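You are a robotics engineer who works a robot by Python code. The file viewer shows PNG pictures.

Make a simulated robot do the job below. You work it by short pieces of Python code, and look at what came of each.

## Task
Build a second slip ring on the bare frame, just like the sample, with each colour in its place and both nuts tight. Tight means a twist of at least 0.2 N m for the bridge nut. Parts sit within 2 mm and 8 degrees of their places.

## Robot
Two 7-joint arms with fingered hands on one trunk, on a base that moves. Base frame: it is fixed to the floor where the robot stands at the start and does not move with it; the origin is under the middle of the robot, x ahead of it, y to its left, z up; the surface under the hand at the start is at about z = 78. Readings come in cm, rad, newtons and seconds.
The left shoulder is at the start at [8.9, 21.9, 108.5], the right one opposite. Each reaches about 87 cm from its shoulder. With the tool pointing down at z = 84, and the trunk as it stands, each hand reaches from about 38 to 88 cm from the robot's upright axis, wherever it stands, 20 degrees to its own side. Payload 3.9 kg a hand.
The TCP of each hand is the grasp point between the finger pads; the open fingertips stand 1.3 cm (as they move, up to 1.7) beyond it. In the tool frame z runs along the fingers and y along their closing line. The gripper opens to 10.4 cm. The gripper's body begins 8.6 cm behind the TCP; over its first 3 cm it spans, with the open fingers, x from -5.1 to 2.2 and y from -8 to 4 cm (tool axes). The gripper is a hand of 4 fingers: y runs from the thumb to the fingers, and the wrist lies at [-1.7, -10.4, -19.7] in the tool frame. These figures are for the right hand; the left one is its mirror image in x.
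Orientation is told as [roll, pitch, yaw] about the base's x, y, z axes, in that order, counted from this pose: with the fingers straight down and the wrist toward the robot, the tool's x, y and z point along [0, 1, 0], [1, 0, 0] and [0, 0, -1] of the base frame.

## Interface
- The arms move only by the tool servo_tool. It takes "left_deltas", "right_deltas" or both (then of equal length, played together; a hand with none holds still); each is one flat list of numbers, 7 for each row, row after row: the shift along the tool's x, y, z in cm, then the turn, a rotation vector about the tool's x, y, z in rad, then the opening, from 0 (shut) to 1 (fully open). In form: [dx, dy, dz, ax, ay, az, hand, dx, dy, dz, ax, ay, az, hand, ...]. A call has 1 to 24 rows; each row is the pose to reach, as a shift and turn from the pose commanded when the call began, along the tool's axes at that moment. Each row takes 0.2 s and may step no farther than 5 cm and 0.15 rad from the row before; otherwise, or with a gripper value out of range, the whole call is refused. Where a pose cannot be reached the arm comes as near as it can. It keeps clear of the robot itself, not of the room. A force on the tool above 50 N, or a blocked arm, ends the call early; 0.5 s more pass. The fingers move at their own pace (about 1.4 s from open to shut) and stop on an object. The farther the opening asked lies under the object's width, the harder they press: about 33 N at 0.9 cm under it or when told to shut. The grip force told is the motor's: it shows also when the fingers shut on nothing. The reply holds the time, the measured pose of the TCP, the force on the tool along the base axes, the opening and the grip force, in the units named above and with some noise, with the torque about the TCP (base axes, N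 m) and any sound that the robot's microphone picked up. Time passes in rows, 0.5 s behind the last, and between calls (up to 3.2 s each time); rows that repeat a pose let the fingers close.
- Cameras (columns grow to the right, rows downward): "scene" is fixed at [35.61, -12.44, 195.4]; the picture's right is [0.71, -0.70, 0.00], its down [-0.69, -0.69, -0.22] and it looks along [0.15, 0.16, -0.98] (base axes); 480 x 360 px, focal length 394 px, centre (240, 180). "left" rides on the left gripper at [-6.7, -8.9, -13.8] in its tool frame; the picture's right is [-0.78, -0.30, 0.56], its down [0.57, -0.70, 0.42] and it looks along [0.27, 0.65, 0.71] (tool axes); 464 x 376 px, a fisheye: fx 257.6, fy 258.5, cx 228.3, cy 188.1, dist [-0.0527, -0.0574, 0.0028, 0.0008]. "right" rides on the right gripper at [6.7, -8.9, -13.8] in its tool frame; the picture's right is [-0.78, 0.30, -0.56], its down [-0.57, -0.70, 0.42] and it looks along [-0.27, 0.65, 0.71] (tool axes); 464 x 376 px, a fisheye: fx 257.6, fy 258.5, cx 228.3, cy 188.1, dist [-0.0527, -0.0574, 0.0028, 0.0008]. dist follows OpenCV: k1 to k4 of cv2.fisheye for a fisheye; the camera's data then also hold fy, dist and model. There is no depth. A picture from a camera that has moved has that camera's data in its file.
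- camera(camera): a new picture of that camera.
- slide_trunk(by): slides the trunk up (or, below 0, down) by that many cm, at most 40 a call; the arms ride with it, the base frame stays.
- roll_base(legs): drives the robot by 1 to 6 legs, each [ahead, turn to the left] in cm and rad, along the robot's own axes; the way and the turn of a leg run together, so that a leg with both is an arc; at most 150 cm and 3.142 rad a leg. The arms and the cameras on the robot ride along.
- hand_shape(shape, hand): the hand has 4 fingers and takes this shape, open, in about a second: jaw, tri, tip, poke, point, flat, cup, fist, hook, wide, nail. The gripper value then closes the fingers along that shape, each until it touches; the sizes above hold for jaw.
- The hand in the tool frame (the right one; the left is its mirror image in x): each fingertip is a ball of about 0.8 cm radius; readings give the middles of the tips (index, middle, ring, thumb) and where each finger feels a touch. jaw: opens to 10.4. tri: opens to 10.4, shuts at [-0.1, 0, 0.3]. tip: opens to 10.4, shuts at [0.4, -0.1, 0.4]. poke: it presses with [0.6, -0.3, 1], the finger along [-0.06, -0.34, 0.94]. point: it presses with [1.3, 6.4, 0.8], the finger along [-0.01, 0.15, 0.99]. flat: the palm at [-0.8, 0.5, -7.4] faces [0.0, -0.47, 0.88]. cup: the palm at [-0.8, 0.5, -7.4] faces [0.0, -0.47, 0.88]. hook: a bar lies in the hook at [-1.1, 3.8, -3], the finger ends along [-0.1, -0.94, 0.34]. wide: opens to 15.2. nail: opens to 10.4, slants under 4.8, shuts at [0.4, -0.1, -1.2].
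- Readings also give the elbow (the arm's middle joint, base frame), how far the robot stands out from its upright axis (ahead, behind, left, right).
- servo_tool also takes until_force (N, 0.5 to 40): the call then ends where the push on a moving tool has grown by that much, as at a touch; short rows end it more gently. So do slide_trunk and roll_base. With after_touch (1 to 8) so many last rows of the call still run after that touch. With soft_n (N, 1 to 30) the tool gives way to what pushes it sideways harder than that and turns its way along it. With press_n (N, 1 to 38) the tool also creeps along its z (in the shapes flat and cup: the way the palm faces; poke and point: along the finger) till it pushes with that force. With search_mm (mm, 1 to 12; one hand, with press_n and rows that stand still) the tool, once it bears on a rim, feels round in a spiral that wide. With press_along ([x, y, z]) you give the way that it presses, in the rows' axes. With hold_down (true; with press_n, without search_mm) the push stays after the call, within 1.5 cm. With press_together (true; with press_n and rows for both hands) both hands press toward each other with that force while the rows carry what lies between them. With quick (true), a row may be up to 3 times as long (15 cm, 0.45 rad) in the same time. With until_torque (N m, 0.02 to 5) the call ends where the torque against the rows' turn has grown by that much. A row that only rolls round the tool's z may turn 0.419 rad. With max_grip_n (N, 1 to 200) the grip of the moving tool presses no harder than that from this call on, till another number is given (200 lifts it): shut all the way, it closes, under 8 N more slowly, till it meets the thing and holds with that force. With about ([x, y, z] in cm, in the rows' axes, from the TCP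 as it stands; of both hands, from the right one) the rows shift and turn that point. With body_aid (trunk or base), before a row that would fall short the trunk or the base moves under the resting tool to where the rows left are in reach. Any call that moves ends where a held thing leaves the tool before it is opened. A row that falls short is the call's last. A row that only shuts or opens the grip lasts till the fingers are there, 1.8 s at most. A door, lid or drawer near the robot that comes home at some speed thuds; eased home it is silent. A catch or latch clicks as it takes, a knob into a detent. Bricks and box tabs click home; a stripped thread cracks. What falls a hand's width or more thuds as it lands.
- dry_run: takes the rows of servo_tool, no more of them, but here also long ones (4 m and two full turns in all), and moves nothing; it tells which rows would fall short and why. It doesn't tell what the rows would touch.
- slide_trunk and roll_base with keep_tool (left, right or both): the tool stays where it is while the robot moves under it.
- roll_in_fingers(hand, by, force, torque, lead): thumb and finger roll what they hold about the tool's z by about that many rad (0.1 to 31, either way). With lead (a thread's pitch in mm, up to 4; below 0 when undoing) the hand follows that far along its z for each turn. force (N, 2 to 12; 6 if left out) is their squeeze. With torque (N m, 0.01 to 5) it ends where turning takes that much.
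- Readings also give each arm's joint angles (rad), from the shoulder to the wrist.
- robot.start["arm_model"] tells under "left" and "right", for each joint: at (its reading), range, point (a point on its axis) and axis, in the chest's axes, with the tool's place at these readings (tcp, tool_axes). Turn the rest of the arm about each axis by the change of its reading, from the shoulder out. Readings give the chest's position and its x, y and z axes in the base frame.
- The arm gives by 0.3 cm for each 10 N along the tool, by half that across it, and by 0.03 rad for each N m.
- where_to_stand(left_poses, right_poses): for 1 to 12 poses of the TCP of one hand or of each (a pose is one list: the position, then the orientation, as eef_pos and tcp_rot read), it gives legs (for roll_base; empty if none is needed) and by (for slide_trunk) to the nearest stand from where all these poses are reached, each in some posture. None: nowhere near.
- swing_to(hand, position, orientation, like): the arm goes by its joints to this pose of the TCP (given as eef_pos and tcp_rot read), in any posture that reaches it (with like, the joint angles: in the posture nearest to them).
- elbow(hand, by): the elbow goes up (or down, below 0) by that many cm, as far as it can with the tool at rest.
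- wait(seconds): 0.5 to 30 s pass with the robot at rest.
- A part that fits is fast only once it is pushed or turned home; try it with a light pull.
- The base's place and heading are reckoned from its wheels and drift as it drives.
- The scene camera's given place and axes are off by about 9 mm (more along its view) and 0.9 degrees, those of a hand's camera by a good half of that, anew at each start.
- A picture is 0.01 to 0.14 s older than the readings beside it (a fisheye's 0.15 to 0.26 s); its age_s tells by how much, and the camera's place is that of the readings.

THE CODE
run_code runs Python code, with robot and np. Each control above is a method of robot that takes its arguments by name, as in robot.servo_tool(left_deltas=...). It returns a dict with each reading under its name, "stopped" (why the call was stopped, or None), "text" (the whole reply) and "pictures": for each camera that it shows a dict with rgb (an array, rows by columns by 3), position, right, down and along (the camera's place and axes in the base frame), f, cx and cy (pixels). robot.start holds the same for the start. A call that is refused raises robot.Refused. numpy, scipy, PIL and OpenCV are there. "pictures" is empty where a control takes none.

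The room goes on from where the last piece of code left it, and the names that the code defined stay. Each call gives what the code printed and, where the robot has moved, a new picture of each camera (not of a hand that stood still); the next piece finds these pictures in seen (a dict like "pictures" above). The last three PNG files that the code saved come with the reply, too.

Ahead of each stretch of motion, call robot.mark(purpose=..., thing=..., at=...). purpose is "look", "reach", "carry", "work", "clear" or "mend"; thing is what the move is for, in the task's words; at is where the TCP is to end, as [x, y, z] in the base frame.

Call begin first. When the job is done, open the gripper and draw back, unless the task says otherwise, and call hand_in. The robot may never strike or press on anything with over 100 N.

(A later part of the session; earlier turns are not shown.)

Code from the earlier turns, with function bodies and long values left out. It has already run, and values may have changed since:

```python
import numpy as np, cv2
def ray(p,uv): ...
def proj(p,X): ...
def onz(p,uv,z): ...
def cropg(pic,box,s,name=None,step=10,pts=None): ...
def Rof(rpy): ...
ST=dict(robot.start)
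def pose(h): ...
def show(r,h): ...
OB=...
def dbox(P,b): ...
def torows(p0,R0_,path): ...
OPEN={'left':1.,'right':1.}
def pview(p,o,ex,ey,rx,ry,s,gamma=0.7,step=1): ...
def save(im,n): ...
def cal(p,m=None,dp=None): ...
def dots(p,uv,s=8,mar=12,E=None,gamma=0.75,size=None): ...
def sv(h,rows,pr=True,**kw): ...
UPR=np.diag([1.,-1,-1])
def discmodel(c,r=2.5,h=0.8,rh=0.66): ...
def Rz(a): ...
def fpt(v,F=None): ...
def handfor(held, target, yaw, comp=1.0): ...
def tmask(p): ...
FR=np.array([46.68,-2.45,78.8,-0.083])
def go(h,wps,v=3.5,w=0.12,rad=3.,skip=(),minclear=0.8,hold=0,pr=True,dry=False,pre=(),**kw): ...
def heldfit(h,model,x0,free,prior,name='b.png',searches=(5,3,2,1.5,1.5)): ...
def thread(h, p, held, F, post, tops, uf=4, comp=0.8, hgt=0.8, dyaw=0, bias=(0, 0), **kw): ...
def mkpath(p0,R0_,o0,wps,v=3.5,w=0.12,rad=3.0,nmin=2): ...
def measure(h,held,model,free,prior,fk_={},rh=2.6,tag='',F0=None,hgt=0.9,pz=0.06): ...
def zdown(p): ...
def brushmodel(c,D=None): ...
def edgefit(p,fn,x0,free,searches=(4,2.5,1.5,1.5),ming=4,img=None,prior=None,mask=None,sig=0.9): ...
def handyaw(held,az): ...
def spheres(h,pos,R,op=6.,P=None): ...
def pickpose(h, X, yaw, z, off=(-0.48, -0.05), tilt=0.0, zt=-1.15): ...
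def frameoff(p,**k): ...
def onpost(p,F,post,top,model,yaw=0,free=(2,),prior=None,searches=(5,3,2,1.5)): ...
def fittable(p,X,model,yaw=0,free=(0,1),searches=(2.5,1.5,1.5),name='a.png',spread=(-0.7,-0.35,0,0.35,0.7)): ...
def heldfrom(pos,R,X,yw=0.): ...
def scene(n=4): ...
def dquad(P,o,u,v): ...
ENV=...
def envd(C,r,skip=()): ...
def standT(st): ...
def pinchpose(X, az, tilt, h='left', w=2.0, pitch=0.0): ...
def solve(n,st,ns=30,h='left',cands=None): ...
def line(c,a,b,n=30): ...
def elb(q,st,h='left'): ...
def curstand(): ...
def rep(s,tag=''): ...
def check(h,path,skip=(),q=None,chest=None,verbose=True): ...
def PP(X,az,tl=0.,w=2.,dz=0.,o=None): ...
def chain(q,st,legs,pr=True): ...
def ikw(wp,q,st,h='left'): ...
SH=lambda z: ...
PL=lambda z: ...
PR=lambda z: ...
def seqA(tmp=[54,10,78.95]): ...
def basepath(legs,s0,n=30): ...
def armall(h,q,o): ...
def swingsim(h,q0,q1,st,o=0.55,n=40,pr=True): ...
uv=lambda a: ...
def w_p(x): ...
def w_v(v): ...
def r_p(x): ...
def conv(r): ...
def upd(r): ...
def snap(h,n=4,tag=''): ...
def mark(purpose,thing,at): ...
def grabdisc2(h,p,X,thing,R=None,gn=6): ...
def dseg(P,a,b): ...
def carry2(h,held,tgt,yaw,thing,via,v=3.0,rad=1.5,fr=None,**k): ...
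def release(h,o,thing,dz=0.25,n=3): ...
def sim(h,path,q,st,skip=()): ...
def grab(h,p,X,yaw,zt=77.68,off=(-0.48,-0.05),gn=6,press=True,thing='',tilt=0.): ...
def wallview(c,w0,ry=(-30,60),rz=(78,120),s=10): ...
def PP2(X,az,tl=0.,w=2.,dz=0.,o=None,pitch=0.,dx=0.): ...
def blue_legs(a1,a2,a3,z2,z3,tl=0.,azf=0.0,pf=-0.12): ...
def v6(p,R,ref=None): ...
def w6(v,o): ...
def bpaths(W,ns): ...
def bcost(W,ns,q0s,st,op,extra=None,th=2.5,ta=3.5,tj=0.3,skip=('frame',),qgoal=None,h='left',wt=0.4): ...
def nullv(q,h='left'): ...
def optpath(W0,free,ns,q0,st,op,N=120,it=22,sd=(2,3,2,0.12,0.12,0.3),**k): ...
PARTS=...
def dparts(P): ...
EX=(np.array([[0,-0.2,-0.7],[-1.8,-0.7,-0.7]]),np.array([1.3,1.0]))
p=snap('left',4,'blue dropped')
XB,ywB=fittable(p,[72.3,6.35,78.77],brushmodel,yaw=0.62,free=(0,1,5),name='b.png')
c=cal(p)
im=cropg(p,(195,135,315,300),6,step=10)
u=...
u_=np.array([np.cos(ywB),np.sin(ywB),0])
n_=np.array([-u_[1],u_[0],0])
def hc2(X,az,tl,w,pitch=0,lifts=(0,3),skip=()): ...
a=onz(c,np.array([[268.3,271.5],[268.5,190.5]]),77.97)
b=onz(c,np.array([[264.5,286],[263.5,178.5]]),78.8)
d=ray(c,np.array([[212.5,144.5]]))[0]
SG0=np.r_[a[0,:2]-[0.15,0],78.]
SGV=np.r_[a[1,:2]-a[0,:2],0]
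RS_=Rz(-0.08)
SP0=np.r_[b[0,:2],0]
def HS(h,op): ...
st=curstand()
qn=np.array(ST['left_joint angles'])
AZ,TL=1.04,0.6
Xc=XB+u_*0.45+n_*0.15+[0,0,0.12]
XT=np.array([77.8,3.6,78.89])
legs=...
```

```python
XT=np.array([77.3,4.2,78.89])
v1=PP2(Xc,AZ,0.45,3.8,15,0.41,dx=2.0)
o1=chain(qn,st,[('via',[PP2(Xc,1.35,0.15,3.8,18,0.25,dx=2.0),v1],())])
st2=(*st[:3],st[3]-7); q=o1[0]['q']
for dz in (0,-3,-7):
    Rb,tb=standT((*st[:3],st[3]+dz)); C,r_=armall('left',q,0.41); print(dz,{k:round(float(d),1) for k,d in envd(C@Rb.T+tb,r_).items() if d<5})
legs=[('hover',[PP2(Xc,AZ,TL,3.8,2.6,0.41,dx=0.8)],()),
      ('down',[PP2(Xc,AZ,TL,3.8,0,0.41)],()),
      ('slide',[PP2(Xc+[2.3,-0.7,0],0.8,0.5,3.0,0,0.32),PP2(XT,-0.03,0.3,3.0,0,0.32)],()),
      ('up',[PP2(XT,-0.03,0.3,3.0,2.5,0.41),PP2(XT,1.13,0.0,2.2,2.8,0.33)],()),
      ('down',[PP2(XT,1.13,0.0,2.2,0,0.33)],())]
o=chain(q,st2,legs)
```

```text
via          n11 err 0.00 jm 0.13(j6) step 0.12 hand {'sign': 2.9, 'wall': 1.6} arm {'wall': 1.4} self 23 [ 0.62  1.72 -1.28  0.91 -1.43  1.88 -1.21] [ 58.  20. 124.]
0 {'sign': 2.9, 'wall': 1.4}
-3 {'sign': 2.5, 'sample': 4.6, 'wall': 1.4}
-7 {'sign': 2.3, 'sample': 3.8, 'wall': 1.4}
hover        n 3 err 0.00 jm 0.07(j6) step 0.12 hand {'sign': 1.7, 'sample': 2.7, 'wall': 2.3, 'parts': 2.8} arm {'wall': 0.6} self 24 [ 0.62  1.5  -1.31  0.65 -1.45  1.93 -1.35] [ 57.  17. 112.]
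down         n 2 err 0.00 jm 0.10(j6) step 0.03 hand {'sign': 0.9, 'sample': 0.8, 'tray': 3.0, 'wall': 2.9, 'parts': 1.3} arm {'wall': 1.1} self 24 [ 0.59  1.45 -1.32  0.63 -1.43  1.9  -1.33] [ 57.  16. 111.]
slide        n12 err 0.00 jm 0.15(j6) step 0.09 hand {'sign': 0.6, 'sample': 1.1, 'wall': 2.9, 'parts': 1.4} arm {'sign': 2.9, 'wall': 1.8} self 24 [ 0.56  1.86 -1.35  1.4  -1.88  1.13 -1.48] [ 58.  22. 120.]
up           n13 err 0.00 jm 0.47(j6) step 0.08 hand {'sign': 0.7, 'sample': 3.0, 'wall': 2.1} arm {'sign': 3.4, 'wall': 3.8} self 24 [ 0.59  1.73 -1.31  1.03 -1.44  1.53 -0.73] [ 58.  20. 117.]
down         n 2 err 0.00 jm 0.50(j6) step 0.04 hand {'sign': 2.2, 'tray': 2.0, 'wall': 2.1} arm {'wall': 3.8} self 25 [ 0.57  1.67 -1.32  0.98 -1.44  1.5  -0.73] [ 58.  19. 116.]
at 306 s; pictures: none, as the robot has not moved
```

```python
HSN=HS; SHAPE={'left':'nail'}
def HSP(h):
    C,r=HSN(h,2.); k=[0,1,2,10]+list(range(17,len(r))); L=[(C[i],r[i]) for i in k]
    for x in (1.1,3.7):
        for y in (0.5,3.0):
            for z in (-2.3,-5): L.append((np.array([x,y,z]),1.25))
    L+=[(np.array([-1.2,-1,-3.]),1.5),(np.array([-1.0,-3.3,-4.5]),1.8)]
    for t in np.linspace(0,1,6): L.append((np.array([-1.25,6.28-1.3*t,-8*t]),0.82+0.3*t))
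    return np.array([a for a,b in L]),np.array([b for a,b in L])
def HS(h,op): return HSP(h) if SHAPE.get(h)=='point' else HSN(h,op)
TIP=np.array([-1.3,6.28,0.])
def TP(X,yaw,roll=0.,pitch=0.,o=1.0):
    R=Rof([roll,pitch,yaw]); return (np.array(X,float)-R@TIP,R,o)
st=curstand(); qn=np.array(ST['left_joint angles'])
v1=TP([73.5,4.5,96],1.78)
o1=chain(qn,st,[('via',[(v1[0],v1[1],0.02)],())]); SHAPE['left']='point'
Xh=XB+[0,0,0.67]
for yaw0,yaw1,rl in ((1.78,1.25,0.),(1.85,1.25,-0.05),(1.7,1.2,0.)):
    legs=[('hover',[TP(Xh+[0.3,-0.3,2],yaw0,rl)],()),('down',[TP(Xh,yaw0,rl)],()),('drag',[TP([76.6,4.6,Xh[2]],yaw1)],()),
      ('over',[TP([76.6,4.6,Xh[2]+1.2],yaw1),TP([78,7.6,Xh[2]+1.0],yaw1),TP([78,7.6,78.9],yaw1)],()),('push',[TP([79.3,5,78.9],yaw1-0.1),TP([79.3,3,78.9],yaw1-0.1)],())]
    o=chain(o1[0]['q'],st,legs)
SHAPE['left']='nail'
```

```text
via          n 4 err 0.00 jm 0.05(j6) step 0.20 hand {'wall': 1.0} arm {'wall': 2.4} self 24 [ 0.79  1.6  -1.17  0.75 -1.45  1.96 -0.45] [ 57.  16. 123.]
hover        n 7 err 0.00 jm 0.08(j6) step 0.05 hand {'sign': 1.9, 'sample': 1.5, 'wall': 1.1} arm {'wall': 2.5} self 24 [ 0.61  1.37 -1.21  0.61 -1.38  1.71 -0.44] [ 56.  15. 116.]
down         n 2 err 0.00 jm 0.32(j6) step 0.02 hand {'sign': 1.5, 'sample': 1.2, 'tray': 2.1, 'wall': 2.3} arm {'wall': 3.7} self 24 [ 0.59  1.33 -1.22  0.58 -1.38  1.68 -0.45] [ 56.  14. 115.]
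drag         n 7 err 0.00 jm 0.34(j6) step 0.06 hand {'sign': 1.1, 'sample': 0.9, 'tray': 1.4, 'wall': 2.7} arm {'wall': 4.2} self 24 [ 0.61  1.45 -1.27  0.86 -1.58  1.5  -0.7 ] [ 57.  16. 118.]
over         n 3 err 0.00 jm 0.51(j6) step 0.05 hand {'sign': 0.9, 'sample': 1.6, 'tray': 2.3} arm {} self 24 [ 0.54  1.51 -1.28  0.91 -1.55  1.44 -0.71] [ 57.  17. 119.]
push         n 3 err 0.00 jm 0.54(j6) step 0.08 hand {'sign': 1.9, 'sample': 2.5, 'tray': 0.7} arm {} self 24 [ 0.64  1.39 -1.28  0.74 -1.64  1.47 -0.84] [ 56.  15. 117.]
hover        n 7 err 0.00 jm 0.08(j6) step 0.05 hand {'sign': 1.9, 'sample': 1.9, 'wall': 1.1} arm {'wall': 2.5} self 24 [ 0.62  1.35 -1.21  0.57 -1.39  1.72 -0.37] [ 56.  14. 116.]
down         n 2 err 0.00 jm 0.31(j6) step 0.03 hand {'sign': 1.6, 'sample': 1.5, 'tray': 1.8, 'wall': 2.1} arm {'wall': 3.5} self 23 [ 0.6   1.31 -1.22  0.53 -1.39  1.69 -0.38] [ 55.  14. 114.]
drag         n 7 err 0.00 jm 0.34(j6) step 0.07 hand {'sign': 1.1, 'sample': 1.0, 'tray': 1.4, 'wall': 2.5} arm {'wall': 4.1} self 24 [ 0.61  1.45 -1.27  0.86 -1.58  1.5  -0.7 ] [ 57.  16. 118.]
over         n 3 err 0.00 jm 0.51(j6) step 0.05 hand {'sign': 0.9, 'sample': 1.6, 'tray': 2.3} arm {} self 24 [ 0.54  1.51 -1.28  0.91 -1.54  1.44 -0.71] [ 57.  17. 119.]
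push         n 3 err 0.00 jm 0.54(j6) step 0.08 hand {'sign': 1.9, 'sample': 2.5, 'tray': 0.7} arm {} self 24 [ 0.64  1.39 -1.28  0.74 -1.64  1.47 -0.84] [ 56.  15. 117.]
hover        n 7 err 0.00 jm 0.09(j6) step 0.06 hand {'sign': 1.6, 'sample': 1.2, 'wall': 1.3} arm {'wall': 2.6} self 24 [ 0.6   1.41 -1.22  0.71 -1.4   1.68 -0.45] [ 56.  15. 117.]
down         n 2 err 0.00 jm 0.35(j6) step 0.02 hand {'sign': 1.2, 'sample': 0.9, 'tray': 2.1} arm {'wall': 4.8} self 24 [ 0.58  1.37 -1.22  0.68 -1.4   1.65 -0.45] [ 56.  15. 116.]
drag         n 7 err 0.00 jm 0.37(j6) step 0.05 hand {'sign': 0.7, 'sample': 0.5, 'tray': 1.5} arm {} self 24 [ 0.6   1.48 -1.27  0.92 -1.6   1.48 -0.71] [ 57.  16. 118.]
over         n 3 err 0.00 jm 0.53(j6) step 0.05 hand {'sign': 0.7, 'sample': 1.4, 'tray': 2.4} arm {} self 25 [ 0.53  1.53 -1.28  0.96 -1.56  1.42 -0.72] [ 57.  18. 119.]
push         n 3 err 0.00 jm 0.56(j6) step 0.08 hand {'sign': 1.7, 'sample': 2.3, 'tray': 0.8} arm {} self 24 [ 0.63  1.42 -1.28  0.8  -1.65  1.44 -0.84] [ 56.  15. 117.]
at 306 s; pictures: none, as the robot has not moved
```

```python
mark('mend','blue brush',TP(Xh,1.78)[0])
v1=TP([72.9,4.5,95],1.78)
r=go('left',[(v1[0],v1[1],0.02)],v=3.0,minclear=0.5)
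r=upd(robot.hand_shape(shape='point',hand='left')); SHAPE['left']='point'; show(r,'left'); print(r['left_fingertips'],r['left_opening'])
OPEN['left']=1.0
```

```text
plan         n 6 err 0.00 jm 0.08(j6) step 0.13 hand {'wall': 1.6} arm {'wall': 2.9} self 24 [ 0.78  1.6  -1.19  0.78 -1.42  1.93 -0.42] [ 57.  16. 123.]
stop: None | pos [73.0, -2.05, 95.02] rot [0.004, 0.001, 1.7815] F [-0.1, -0.2, 0.1] T [0.03, 0.01, -0.01] open 0.14 grip 0.1
   > left joints allow a turn about the tool's z of: [2.443, -3.316]
stop: None | pos [73.009, -2.04, 95.02] rot [0.002, 0.003, 1.7815] F [-0.7, 0.0, -0.8] T [0.02, 0.02, -0.02] open 0.0 grip 0.0
[[-1.35, 6.36, 0.01], [1.07, -0.72, -5.03], [2.97, -0.96, -5.66], [-2.03, 3.18, -2.57]] 0.0
at 310 s; pictures: scene, left
```

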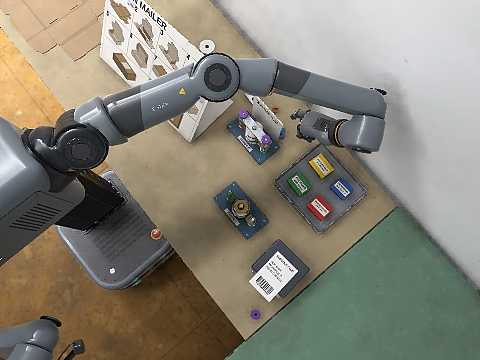

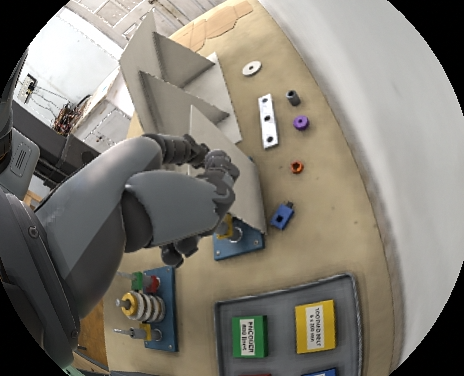

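```python
TIP=np.array([-1.35,6.36,0.01])
r=go('left',[TP(Xh+[0.3,-0.6,5],1.78),TP(Xh+[0,0,1.3],1.78)],v=3.0,rad=1.5,hold=2,minclear=0.5)
p=snap('left',4,'point hover'); c=cal(p); print(p['tips'])
def pmask(p):
    m=np.zeros((376,464),np.uint8); cv2.fillPoly(m,[np.array([(0,170),(150,128),(215,140),(240,165),(240,200),(215,235),(185,270),(150,270),(80,376),(0,376)],np.int32)],1); return m>0
_tm=tmask
def tmask(p): return pmask(p) if p['tips'][0][1]>6.2 and p['tips'][3][1]>2 else _tm(p)
XB2,ywB2=fittable(p,XB,brushmodel,yaw=ywB,free=(0,1,5),name='b.png')
tipw=p['pos']+p['R']@p['tips'][0]; print('tip',tipw.round(2))
im=cropg(p,(180,120,290,230),7,step=10); u=proj(c,[tipw])[0]; cv2.circle(im,(int((u[0]-180)*7),int((u[1]-120)*7)),int(0.8/np.linalg.norm(tipw-c['position'])*258*7),(255,0,0),1); save(im,'a.png')
```

```text
plan         n 9 err 0.00 jm 0.11(j6) step 0.05 hand {'sign': 1.6, 'sample': 1.3, 'wall': 1.6} arm {'wall': 2.9} self 24 [ 0.6   1.38 -1.24  0.63 -1.35  1.69 -0.43] [ 56.  15. 116.]
stop: None | pos [72.032, 0.114, 80.79] rot [0.002, 0.001, 1.7815] F [1.0, 0.7, 0.3] T [0.01, 0.03, 0.04] open 0.0 grip 0.1
   > left_mean force: [-0.03, 0.18, -0.25]
   > right_mean force: [0.08, 0.28, -0.42]
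   > left joints allow a turn about the tool's z of: [2.618, -0.524]
[[-1.37  6.3  -0.02]
 [ 1.08 -0.68 -5.61]
 [ 3.01 -1.01 -6.09]
 [-1.79  2.97 -2.57]]
Traceback (most recent call last):
  File "code167", line 8, in <module>
    XB2,ywB2=fittable(p,XB,brushmodel,yaw=ywB,free=(0,1,5),name='b.png')
             ~~~~~~~~^^^^^^^^^^^^^^^^^^^^^^^^^^^^^^^^^^^^^^^^^^^^^^^^^^^
  File "code79", line 17, in fittable
    Xs,Ts=model(q)(x); E,n,st=findedges(q,Xs,Ts,1.0); s=(np.sqrt(st)*i['ok']).sum()
                                                         ~~~~~~~~~~~^~~~~~~~
ValueError: operands could not be broadcast together with shapes (79,) (71,)
at 312 s; pictures: scene, left
```

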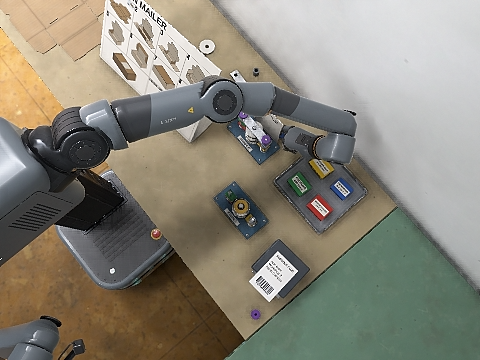

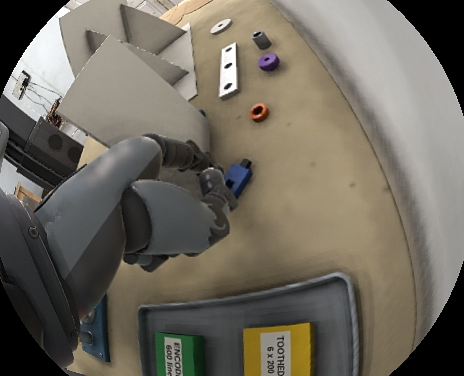

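```python
q=zdown(p); fn=brushmodel(q); x0=np.array([*(UPR@XB),0,0,ywB])
m=np.zeros((376,464),np.uint8); cv2.fillPoly(m,[np.array([(0,170),(150,128),(212,148),(224,168),(228,185),(239,200),(232,235),(185,270),(150,270),(80,376),(0,376)],np.int32)],1); PM=m>0
pmask=lambda p:PM
x,i=edgefit(q,fn,x0,(0,1,5),searches=(3,2,1.5,1.5),mask=PM,prior=(0.3,0.3,0.08)); XB2=UPR@x[:3]; ywB2=x[5]; print(XB2.round(2),ywB2,i['rms'],i['inl'])
tipw=p['pos']+p['R']@p['tips'][0]; print('tip',tipw.round(2))
im=cropg(p,(195,140,275,220),10,step=10); im=(255*(im/255.)**0.7).astype(np.uint8); u=proj(c,[tipw])[0]; cv2.circle(im,(int((u[0]-195)*10),int((u[1]-140)*10)),int(0.8/np.linalg.norm(tipw-c['position'])*258*10),(255,0,0),1)
for u in i['uv']: cv2.circle(im,(int((u[0]-195)*10),int((u[1]-140)*10)),2,(255,255,0),-1)
save(im,'a.png')
```

```text
[72.47  6.34 78.77] 0.6820908532036671 0.3579479381818629 0.925
tip [72.09  6.47 80.62]
at 312 s; pictures: a.png
```

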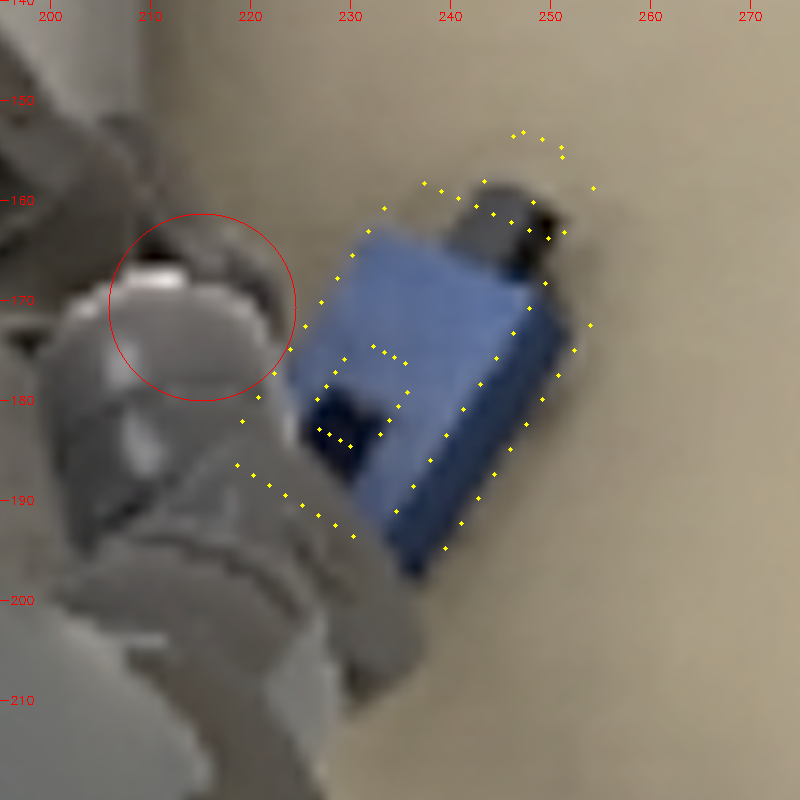

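```python
Xg=onz(c,np.array([[229.0,183.2]]),78.77)[0]; print(Xg.round(2))
x,i=edgefit(q,fn,np.array([*(UPR@Xg),0,0,ywB]),(0,1,5),searches=(2,1.5,1.5),mask=PM,prior=(0.3,0.3,0.08)); XB2=UPR@x[:3]; ywB2=x[5]; print(XB2.round(2),ywB2,i['rms'],i['inl'])
save(dots(q,i['uv'],size=500,mar=15,E=i['E']),'b.png')
assert np.linalg.norm(XB2-Xg)<0.25
TIP=p['tips'][0].copy()
path=[TP(XB2+[0,0,z],1.78) for z in (1.45,1.0,0.7,0.45)]
r=sv('left',torows(p['pos'],p['R'],path),until_force=2)
```

```text
[72.19  6.1  78.77]
[72.09  6.01 78.77] 0.693090224548976 0.31742747952386624 0.9523809523809523
stop: None | pos [72.151, -0.414, 79.37] rot [-0.004, -0.005, 1.7735] F [-1.0, -0.9, 1.4] T [0.05, 0.0, 0.0] open 0.0 grip 0.1
   > left_touch: [[-1.39, 5.96, 0.6], -, -, -]
   > left joints allow a turn about the tool's z of: [2.618, -0.349]
   tips [[-1.37, 6.3, -0.02], [1.08, -0.68, -5.61], [3.01, -1.01, -6.09], [-1.79, 2.97, -2.57]]
at 313 s; pictures: scene, left, b.png
```

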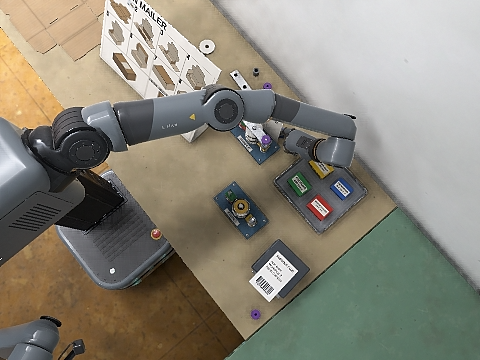

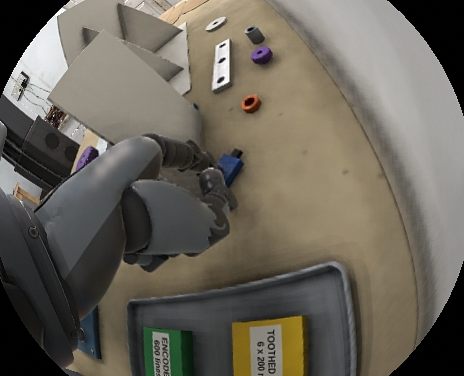

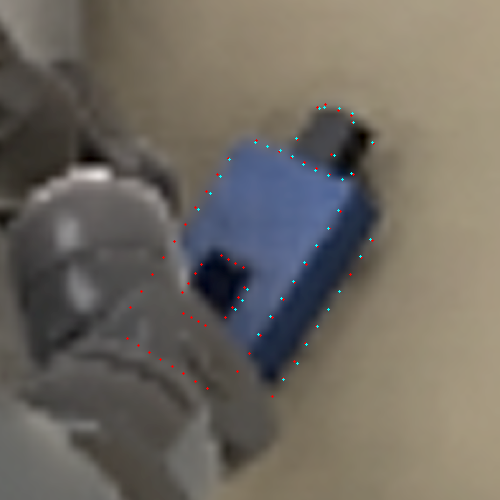

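```python
pc,Rc,_=path[-1]; z=(pc+Rc@TIP)[2]
wps=[TP([74.6,4.6,z],1.58),TP([77.0,4.3,z],1.25)]
pth=mkpath(pc,Rc,1.0,wps,1.2,0.09,1.0); rep(sim('left',pth,ST['left_joint angles'],curstand()))
mark('mend','blue brush',wps[-1][0])
r=sv('left',torows(pc,Rc,pth),press_n=2.5,press_along=[float(a) for a in Rc.T@[0,0,-1.]])
p=snap('left',4,'dragged'); c=cal(p)
save(pview(c,[0,0,78.77],[0,-1,0],[1,0,0],(-12,4),(68,86),35,step=2),'a.png')
```

```text
n 8 err 0.00 jm 0.34(j6) step 0.07 hand {'sign': 1.7, 'sample': 1.7, 'tray': 1.1, 'wall': 2.6} arm {'wall': 4.2} self 23 [ 0.64  1.43 -1.31  0.83 -1.57  1.5  -0.72] [ 56.  15. 118.]
stop: None | pos [73.907, -1.324, 79.42] rot [-0.011, -0.01, 1.2475] F [0.4, -0.2, 3.2] T [0.18, -0.11, 0.05] open 9.58 grip 0.0
   > left_touch: [[-1.45, 6.72, 0.58], -, -, -]
   > left joints allow a turn about the tool's z of: [2.094, -0.524]
   tips [[-1.28, 6.18, 0.0], [1.08, -0.68, -5.61], [3.01, -1.01, -6.09], [-1.79, 2.97, -2.57]]
at 315 s; pictures: scene, left, a.png
```

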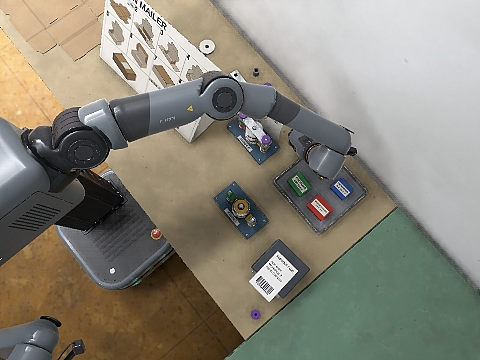

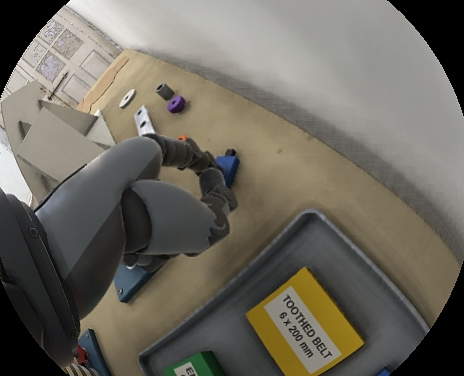

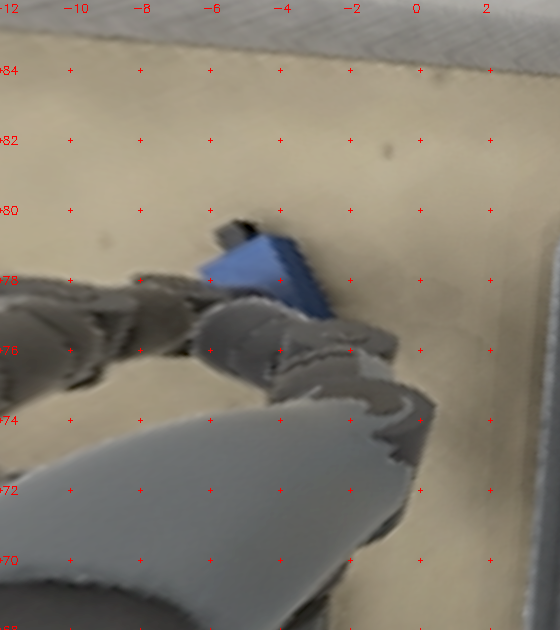

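```python
q=zdown(p); fn=brushmodel(q); tipw=p['pos']+p['R']@p['tips'][0]; print(tipw.round(2)); res_=[]
for y0 in (0.35,0.45,0.55):
    x,i=edgefit(q,fn,np.array([*(UPR@np.r_[tipw[:2],78.77]),0,0,y0]),(0,1,5),searches=(3,2,1.5,1.5),mask=PM,prior=(0.2,0.2,0.15)); print((UPR@x[:3]).round(2),x[5].round(3),i['rms'],i['inl']); res_.append((i['inl'],x,i))
_,x,i=max(res_,key=lambda a:a[0]); XB3=UPR@x[:3]; yw3=x[5]
save(dots(q,i['uv'],size=500,mar=15,E=i['E']),'b.png')
def bpt(u,n,X,yw,z): return np.array([X[0]+u*np.cos(yw)-n*np.sin(yw),X[1]+u*np.sin(yw)+n*np.cos(yw),z])
CoR=bpt(-1.6,-0.7,XB3,yw3,78.92); f0=bpt(1.55,1.9,XB3,yw3,78.92); rot=-0.45-yw3
arc=[CoR+Rz(a)@(f0-CoR) for a in np.linspace(0,rot,6)]; s0=bpt(1.5,2.3,XB3,yw3,78.92); print(np.round(arc,2))
yaws=np.linspace(1.25,1.0,6)
wps=[TP([tipw[0],tipw[1],80.3],1.25,0.03,-0.03),TP(s0+[0,0,1.3],1.25,0.05,-0.05),TP(s0,1.25,0.05,-0.05)]+[TP(a,y,0.05,-0.05) for a,y in zip(arc,yaws)]
pth=mkpath(p['pos'],p['R'],1.0,wps,1.0,0.09,0.3); rep(sim('left',pth,ST['left_joint angles'],curstand()))
a=onz(c,np.array([[304,210],[200,305]],float),79.5); print('tray rim',a.round(2))
```

```text
[77.12  4.35 79.39]
[77.05  4.49 78.77] 0.467 0.32156326323932494 0.9655172413793104
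[77.06  4.49 78.77] 0.471 0.2817087204899262 0.9642857142857143
[77.06  4.48 78.77] 0.476 0.27994080796265364 0.9642857142857143
[[77.58  6.88 78.92]
 [78.24  6.52 78.92]
 [78.81  6.05 78.92]
 [79.29  5.47 78.92]
 [79.66  4.82 78.92]
 [79.91  4.11 78.92]]
             n11 err 0.00 jm 0.46(j6) step 0.05 hand {'sign': 0.8, 'sample': 1.6, 'tray': 0.6} arm {} self 24 [ 0.64  1.44 -1.34  0.85 -1.67  1.43 -0.91] [ 56.  15. 118.]
tray rim [[79.07 -4.38 79.5 ]
 [69.5  -3.37 79.5 ]]
at 315 s; pictures: b.png
```

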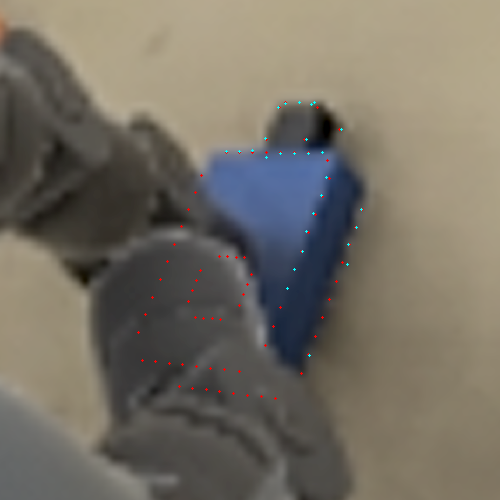

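```python
p1=mkpath(p['pos'],p['R'],1.0,wps[:3],1.1,0.09,0.3); p2_=mkpath(wps[2][0],wps[2][1],1.0,wps[3:],0.75,0.09,0.2)
e=wps[-1]; back=TP(arc[-1]+[0.3,0.5,0.3],1.0,0.05,-0.05); upw=TP(arc[-1]+[0.2,0.8,2.5],1.05,0.03,-0.03)
pth=p1+p2_+[back,upw,upw,upw]; print(len(pth)); rep(sim('left',pth,ST['left_joint angles'],curstand()))
mark('mend','blue brush',e[0])
r=sv('left',torows(p['pos'],p['R'],pth))
p=snap('left',4,'pushed'); c=cal(p); ps=scene(4)
save(pview(c,[0,0,78.77],[0,-1,0],[1,0,0],(-12,4),(68,86),35,step=2),'a.png')
```

```text
17
             n17 err 0.00 jm 0.46(j6) step 0.07 hand {'sign': 0.8, 'sample': 1.6, 'tray': 0.6} arm {} self 24 [ 0.63  1.53 -1.32  0.93 -1.63  1.45 -0.87] [ 57.  17. 120.]
stop: None | pos [75.665, -0.033, 81.24] rot [0.031, -0.022, 1.0465] F [-0.8, -0.8, -0.1] T [0.01, 0.0, 0.01] open 9.58 grip 0.0
   > left_mean force: [-0.24, 0.05, 0.29]
   > right_mean force: [-0.12, 0.17, -0.09]
   > left joints allow a turn about the tool's z of: [1.745, -0.698]
   tips [[-1.28, 6.18, 0.0], [1.08, -0.68, -5.61], [3.01, -1.01, -6.09], [-1.79, 2.97, -2.57]]
at 319 s; pictures: scene, left, a.png
```

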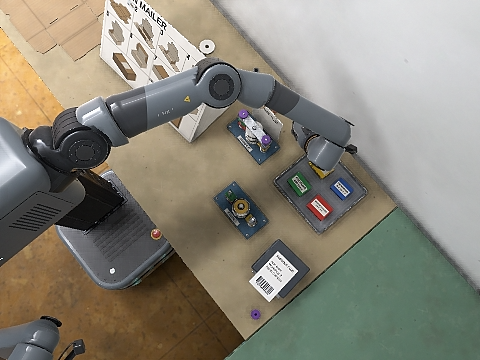

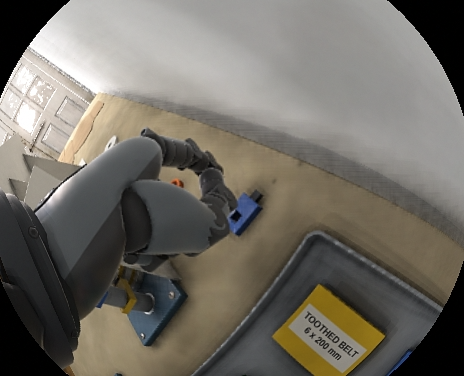

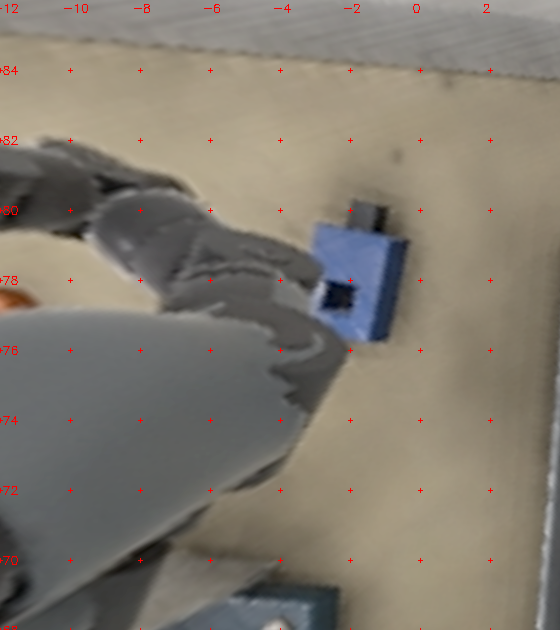

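```python
q=zdown(p); fn=brushmodel(q)
x,i=edgefit(q,fn,np.array([*(UPR@[77.55,2.35,78.77]),0,0,-0.19]),(0,1,5),searches=(3,2,1.5,1.5),mask=PM,prior=(0.3,0.3,0.15)); XB4=UPR@x[:3]; yw4=x[5]; print(XB4.round(2),yw4,i['rms'],i['inl'])
print('tray rim',onz(c,np.array([[309,233],[240,325]],float),79.5).round(2))
OB['tray']=([58.2,-24.6,77],[80.5,-3,79.6])
RT_=Rz(-0.1)
ENV['tray']=lambda P:np.minimum(dbox((P-[69.5,-3.05,0])@RT_,([-11.5,-21,77],[11,0,79.6])),dbox(P,OB['boxes']))
YAW=yw4+np.pi/2+0.16; TL=-0.16
Xg=bpt(0.45,0,XB4,yw4,78.77); ph,Rh=pickpose('left',Xg,YAW,80.4,(-0.4,-0.1),TL)
r=go('left',[(ph+[0,0,3.2],Rh,1.0)],v=2.5,minclear=0.6)
r=upd(robot.hand_shape(shape='nail',hand='left')); SHAPE['left']='nail'; OPEN['left']=1.0; print(r['left_fingertips'],r['left_opening'],r['stopped'])
pos,R=pose('left'); o=0.31
pth=[(ph+[0,0,z],Rh,o) for z in (3.0,2.6,2.0,1.3,0.6,0.1,0,0)]; rep(sim('left',pth+[(ph-[0,0,2.7],Rh,o)],ST['left_joint angles'],curstand()))
r=sv('left',torows(pos,R,pth),max_grip_n=200)
p=snap('left',4,'blue hover 2')
X,yw=fittable(p,XB4,brushmodel,yaw=yw4,free=(0,1,5))
```

```text
[77.5   2.36 78.77] -0.22467165713725634 0.34552622358956053 0.9782608695652174
tray rim [[78.97 -4.69 79.5 ]
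 [70.93 -4.   79.5 ]]
plan         n 7 err 0.00 jm 0.49(j6) step 0.08 hand {'sign': 2.1, 'wall': 1.8} arm {'wall': 4.2} self 25 [ 0.59  1.57 -1.3   0.89 -1.52  1.52 -0.49] [ 58.  18. 121.]
stop: None | pos [77.762, 2.414, 83.51] rot [-0.156, 0.004, 1.5115] F [-0.5, 0.5, 0.4] T [0.03, 0.04, 0.01] open 9.58 grip 0.1
   > left joints allow a turn about the tool's z of: [2.443, -3.491]
[[-1.2, 5.51, 0.39], [1.1, -0.41, -4.68], [2.98, -0.78, -5.4], [-0.2, -5.52, 0.3]] 9.4 None
             n 9 err 0.00 jm 0.49(j6) step 0.09 hand {'sign': 2.1, 'tray': 0.7, 'wall': 1.8} arm {'wall': 4.2} self 24 [ 0.56  1.4  -1.31  0.71 -1.52  1.45 -0.52] [ 57.  16. 116.]
stop: None | pos [77.844, 2.326, 80.22] rot [-0.16, -0.005, 1.5075] F [0.8, 0.4, 0.5] T [0.0, -0.02, -0.01] open 3.1 grip 0.0
   > left joints allow a turn about the tool's z of: [2.269, -0.698]
   tips [[-0.92, 2.16, -1.25], [1.05, -0.36, -4.66], [3.05, -0.76, -5.43], [-0.05, -2.55, -1.37]]
part [77.56  2.38 78.77] yaw -0.228 rms 0.42 inl 0.90 tool [0.45 0.16 1.39]
at 323 s; pictures: scene, left, a.png
```

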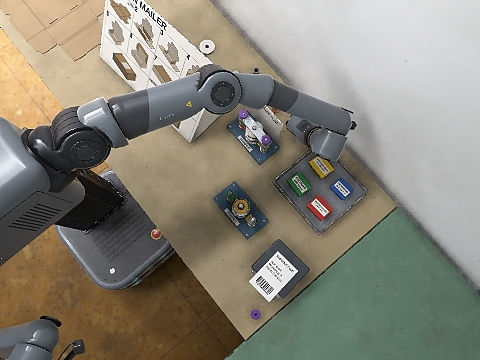

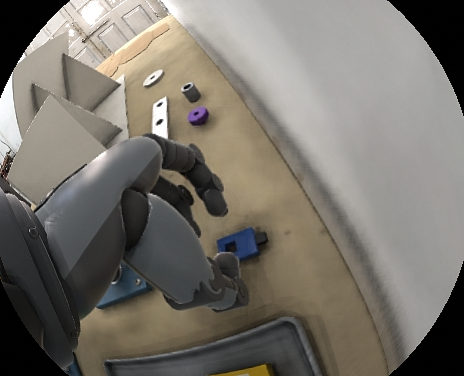

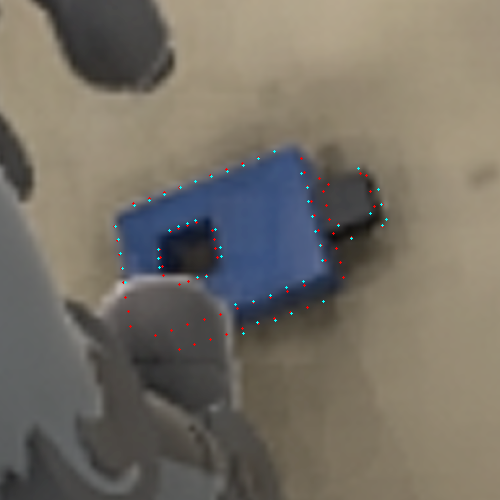

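```python
YAW=yw+np.pi/2+0.14; Xg=bpt(0.42,0,X,yw,78.77)
r=grab('left',p,Xg,YAW,zt=77.68,off=(-0.42,-0.18),gn=6,thing='blue brush',tilt=TL)
if r['left_gripper_force']>3:
    pos,R=pose('left'); x0=heldfrom(pos,R,X,yw); print(x0.round(2))
    p2,HELD=heldfit('left',brushmodel,x0,(0,1,2,3,4,5),(0.3,0.3,0.1,0.06,0.06,0.15),searches=(4,3,2,1.5,1.5))
```

```text
down [77.807, 2.725, 77.85] [-0.1, 0.2, 0.4] None
stop: None | pos [77.808, 2.665, 77.54] rot [-0.169, 0.0, 1.4875] F [0.0, -0.1, 2.7] T [-0.02, 0.0, 0.01] open 1.76 grip 5.9
   > left_mean force: [0.12, -0.14, 1.65]
   > left_touch: [[-0.8, 0.83, -1.09], -, -, [-0.22, -1.17, -1.28]]
   > right_mean force: [0.0, -0.13, 0.02]
   > left joints allow a turn about the tool's z of: [2.094, -0.524]
   tips [[-0.92, 1.42, -1.17], [1.04, -0.26, -5.7], [2.99, -0.48, -6.37], [-0.05, -1.71, -1.35]]
[ 0.01 -0.31 -1.25  0.    0.17  3.  ]
held [ 0.065  0.03  -1.286  0.015  0.171  2.942] rms 0.39 inl 0.94
at 328 s; pictures: scene, left, b.png
```

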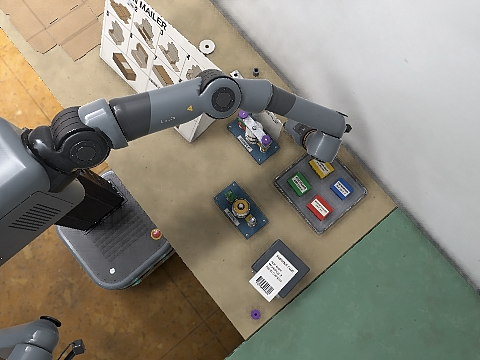

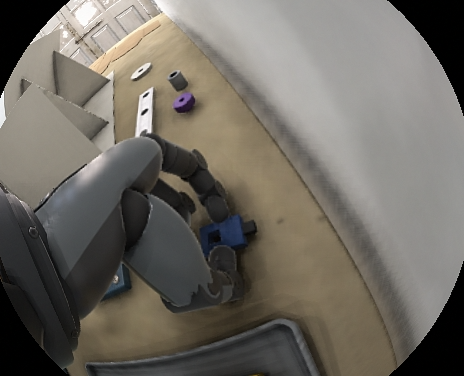

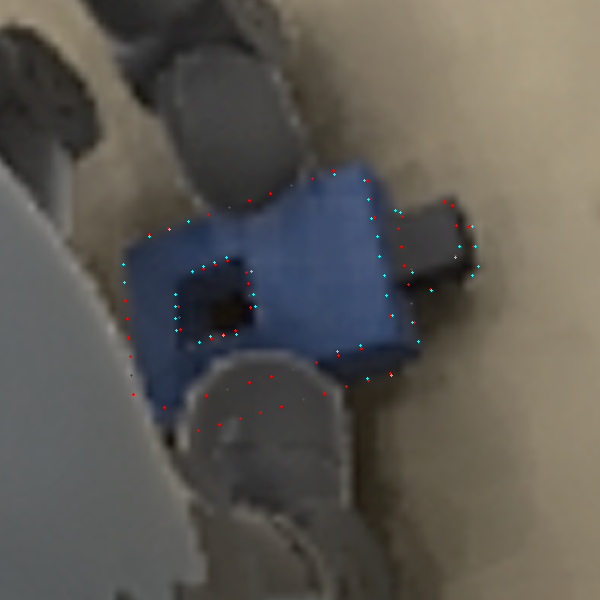

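```python
H0=HELD.copy(); H0[2]=-1.15; yawp=handyaw(H0,FR[3]+np.pi/2)%(2*np.pi); pe,Re=handfor(H0,fpt([0,-5,11.05]),yawp); print(yawp)
pos,R=pose('left'); qn=np.array(ST['left_joint angles']); st=curstand(); s1=(pos+[0,0,2.2],R); qs,_,_=ikw(s1,qn,st)
W0=[v6(*s1),[74,-1,85,-0.16,0,1.6],[60,-5,90,-0.16,0,2.5],[50,-7,91,-0.16,0,3.1],v6(pe+[0,0,1.3],Re,3.2)]
Wr=optpath(W0,[1,2,3],[3,7,5,2],qs,st,2.2,th=2.2,extra=EX,sd=(1.5,1.5,1.5,0.03,0.03,0.15),it=15,skip=(),wt=5)
wps=[w6(v,0) for v in Wr[1:]]+[(pe,Re,0)]
mark('carry','blue brush',pe-[0,0,3.5])
r=go('left',wps,v=3.2,w=0.13,rad=1.5,pre=(0.4,1.1,2.0),skip=('frame',),minclear=0.5,hold=1)
if not r['stopped']:
    p,HELD,F=measure('left',H0,brushmodel,(0,1,2,3,4,5),(0.3,0.3,0.15,0.1,0.1,0.15),fk_=dict(lev=(4.8,6.4,5.6),parts=('plate','label','shaft','postL','postR')),rh=3.0,tag='blue over post',pz=0.1,hgt=0.8)
```

```text
3.260597947676599
cost 9.2
[[77.81  2.66 79.74 -0.17  0.    1.49]
 [75.59 -3.09 83.19 -0.17  0.06  1.66]
 [57.34 -3.62 86.91 -0.15  0.07  2.4 ]
 [49.43 -5.74 92.5  -0.16 -0.01  2.92]
 [46.28 -7.02 90.1  -0.17 -0.01  3.26]]
plan         n22 err 0.00 jm 0.30(j6) step 0.17 hand {'sign': 1.9, 'sample': 2.1, 'tray': 1.6, 'wall': 2.1, 'posts': 1.6} arm {'wall': 4.6} self 24 [ 0.48  1.69 -1.08  1.51 -0.62  1.19  1.35] [ 58.  20. 123.]
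stop: None | pos [46.39, -6.886, 88.82] rot [-0.17, -0.016, -3.0295] F [0.5, 0.4, -0.5] T [-0.05, -0.02, -0.01] open 1.68 grip 5.2
   > left_touch: [[-0.54, 0.86, -0.78], -, -, [-0.09, -1.25, -1.23]]
   > left joints allow a turn about the tool's z of: [4.712, -1.222]
held [ 0.072 -0.007 -1.133  0.034  0.203  2.941] rms 0.36 inl 0.90 | frame [46.623 -2.259 78.779 -0.08 ] prior [46.65 -2.29 78.85 -0.08] rms 0.35 inl 0.92
   part top in frame [ 0.12 -4.87 11.1 ] bottom [ 0.14 -4.9  10.3 ] axis [-0.023  0.032  0.999] yaw rel 1.559
at 332 s; pictures: scene, left, a.png
```

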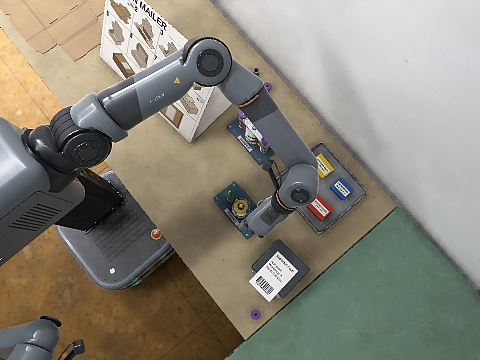

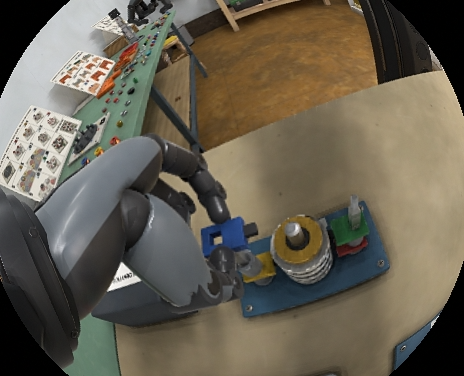

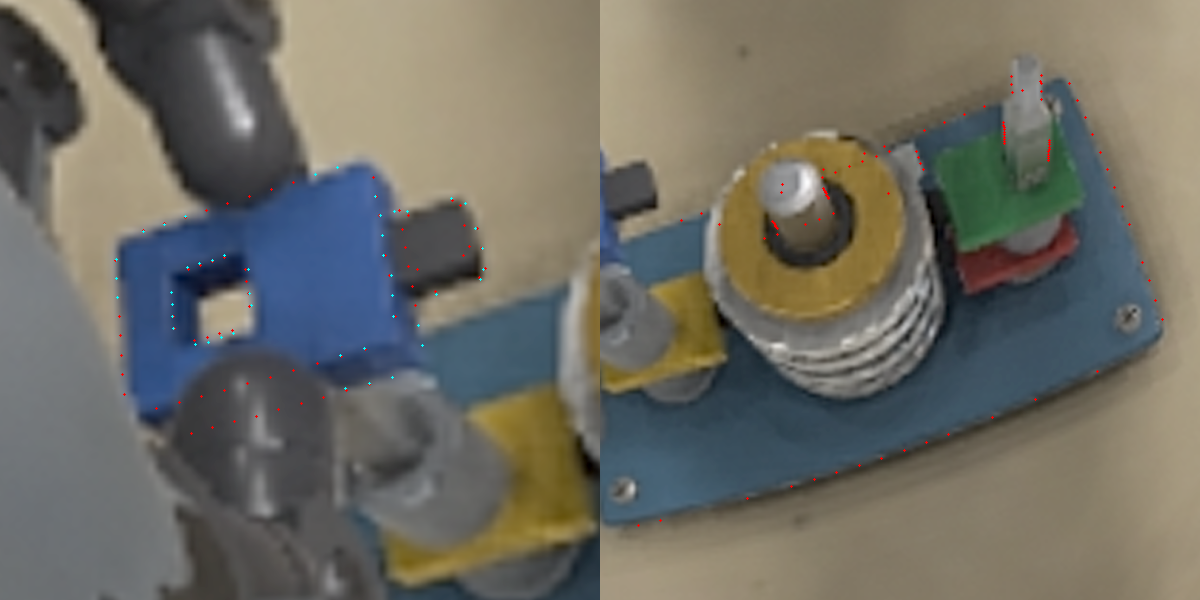

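```python
r=thread('left',p,HELD,F,-5,[10.75,10.45,10.1,9.5,8.9,8.5,8.1,7.6,7.1,6.85],dyaw=0.012)
if not r['stopped']:
    r=release('left',0.32,'blue brush',n=4); show(r,'left')
    p2=snap('left',2,'blue released'); F2=frameoff(p2,lev=(4.8,6.4,6.4),parts=('plate','postL','shaft')); print(F2.round(2))
    save(onpost(p2,F2,-5,6.45,brushmodel,yaw=FR[3]+np.pi/2,free=(2,5)),'a.png')
```

```text
stop: None | pos [46.059, -6.802, 84.34] rot [-0.194, -0.036, -3.0155] F [0.5, -0.5, 0.2] T [-0.02, -0.03, 0.03] open 1.65 grip 5.4
   > left_touch: [[-0.44, 0.9, -0.62], -, -, [-0.07, -1.36, -0.86]]
   > left joints allow a turn about the tool's z of: [4.712, -1.047]
   tips [[-0.9, 1.28, -1.17], [1.04, -0.26, -5.7], [2.96, -0.36, -6.5], [-0.13, -1.94, -1.28]]
stop: None | pos [46.012, -6.993, 84.59] rot [-0.194, -0.036, -3.0155] F [-0.2, 0.1, 0.4] T [0.01, 0.01, 0.02] open 3.41 grip 0.0
   > left_mean force: [0.41, -0.04, -0.13]
   > right_mean force: [-0.17, -0.18, -0.05]
   > left joints allow a turn about the tool's z of: [4.712, -1.047]
[46.55 -2.21 78.86 -0.08]
top in frame [ 0.   -5.    6.52] tilt [0. 0.] yaw 1.605 rms 0.45 inl 0.80
at 336 s; pictures: scene, left, a.png
```

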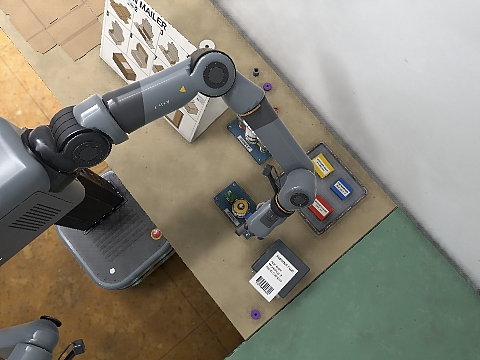

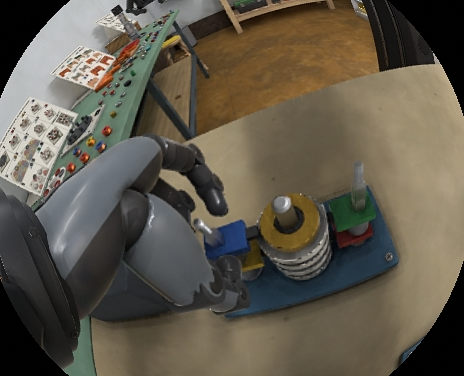

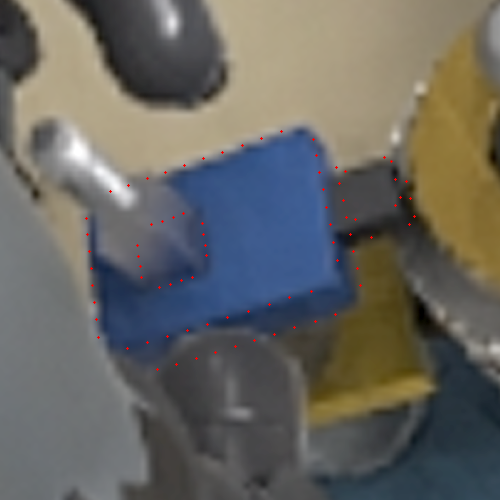

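```python
W1=[76.76,43.7,78.95]
for az in (0.8,1.0,1.2,1.4): print(az,[(tl,hc2(W1,az,tl,5.7,lifts=(0,3,8),skip=('parts',))) for tl in (0,0.1)])
pos,R=pose('left'); qn=np.array(ST['left_joint angles']); st=curstand(); s1=(np.r_[pos[:2],91.],R); qs,_,_=ikw(s1,qn,st)
eh=PP2(W1,1.2,0,5,3.2,0.55); ed=PP2(W1,1.2,0,5,0.3,0.55)
W0=[v6(*s1,3.2),[57,-4,93,0,0.1,2.5],[73,5,97,0,0.15,1.8],[78.5,24,90,0,0.05,1.3],[77.5,39,84,0,0,1.3],v6(eh[0],eh[1])]
Wb=optpath(W0,[1,2,3,4],[5,7,7,5,2],qs,st,5.7,th=2.2,sd=(1.5,2.5,1.5,0.08,0.08,0.2),it=22,skip=(),wt=1.0)
wps=[w6(Wb[0],0.36)]+[w6(v,0.55) for v in Wb[1:]]
o=chain(qn,st,[('go',wps,('frame',)),('down',[ed],('parts',))]); print(o[0]['Q'][::3].round(2))
```

```text
0.8 [(0, (0.08, 'card', 29)), (0.1, (1.32, 'card', 29))]
1.0 [(0, (1.5, 'card', 29)), (0.1, (3.0, 'card', 29))]
1.2 [(0, (3.21, 'card', 29)), (0.1, (4.75, 'wall', 0))]
1.4 [(0, (4.02, 'wall', 0)), (0.1, (2.75, 'wall', 0))]
cost 10.1
[[46.01 -6.99 91.   -0.19 -0.04  3.27]
 [55.62  1.49 93.25 -0.15  0.01  2.86]
 [69.11 14.24 96.68 -0.1   0.01  2.17]
 [75.6  24.67 91.27 -0.08 -0.02  1.68]
 [77.51 37.73 84.17 -0.02 -0.01  1.45]
 [76.33 43.99 80.89  0.    0.    1.33]]
go           n24 err 0.00 jm 0.33(j2) step 0.17 hand {'sign': 2.2, 'posts': 1.4, 'parts': 2.7} arm {'card': 3.5} self 22 [ 0.11  2.02 -2.04  1.53 -0.8   0.41 -1.17] [ 57.  27. 131.]
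down         n 2 err 0.00 jm 0.52(j3) step 0.06 hand {} arm {'card': 4.5} self 24 [ 0.1   1.93 -2.05  1.47 -0.78  0.39 -1.14] [ 58.  27. 128.]
[[ 0.45  1.63 -1.08  1.46 -0.62  1.19  1.33]
 [ 0.42  1.82 -1.05  1.52 -0.6   1.35  1.15]
 [ 0.35  1.98 -1.1   1.51 -0.65  1.5   0.71]
 [ 0.3   2.13 -1.19  1.49 -0.76  1.57  0.22]
 [ 0.26  2.23 -1.32  1.5  -0.89  1.47 -0.24]
 [ 0.21  2.23 -1.5   1.53 -1.01  1.18 -0.59]
 [ 0.16  2.18 -1.74  1.55 -0.98  0.84 -0.84]
 [ 0.12  2.06 -1.98  1.53 -0.86  0.5  -1.09]]
at 336 s; pictures: none, as the robot has not moved
```

```python
mark('reach','white disc behind the card',ed[0])
r=go('left',wps,v=3.5,w=0.125,rad=1.8,skip=('frame',),hold=0)
print(ST['left_joint angles'])
p=snap('left',4,'W1 hover')
X,_=fittable(p,[76.76,43.7,78.77],discmodel)
q=zdown(p); x,i=edgefit(q,discmodel(q),[*(UPR@X),0,0,0],(0,1,2),searches=(2,1.5,1.5),mask=tmask(p)); Xz=UPR@x[:3]; print(Xz.round(2),p['tips'],p['pos'].round(2),p['read'])
```

```text
plan         n24 err 0.00 jm 0.33(j2) step 0.17 hand {'sign': 2.2, 'wall': 3.0, 'posts': 1.2, 'parts': 2.7} arm {'card': 3.5} self 22 [ 0.11  2.02 -2.04  1.53 -0.8   0.41 -1.17] [ 57.  27. 131.]
stop: None | pos [76.502, 44.119, 81.29] rot [-0.01, -0.005, 1.3285] F [-0.3, -0.5, -1.2] T [0.01, -0.01, -0.03] open 5.7 grip 0.1
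   > left joints allow a turn about the tool's z of: [0.349, -5.236]
[0.112, 2.033, -2.046, 1.536, -0.812, 0.405, -1.161]
part [76.45 44.2  78.77] yaw 0.000 rms 0.43 inl 0.93 tool [-0.11 -0.16  2.52]
[76.41 44.31 78.57] [[-0.97  3.51 -0.6 ]
 [ 1.12 -0.44 -4.59]
 [ 3.01 -0.67 -5.34]
 [-0.04 -3.7  -0.68]] [76.36 44.37 81.29] [76.502 44.119 81.29 ]
at 341 s; pictures: scene, left, a.png
```

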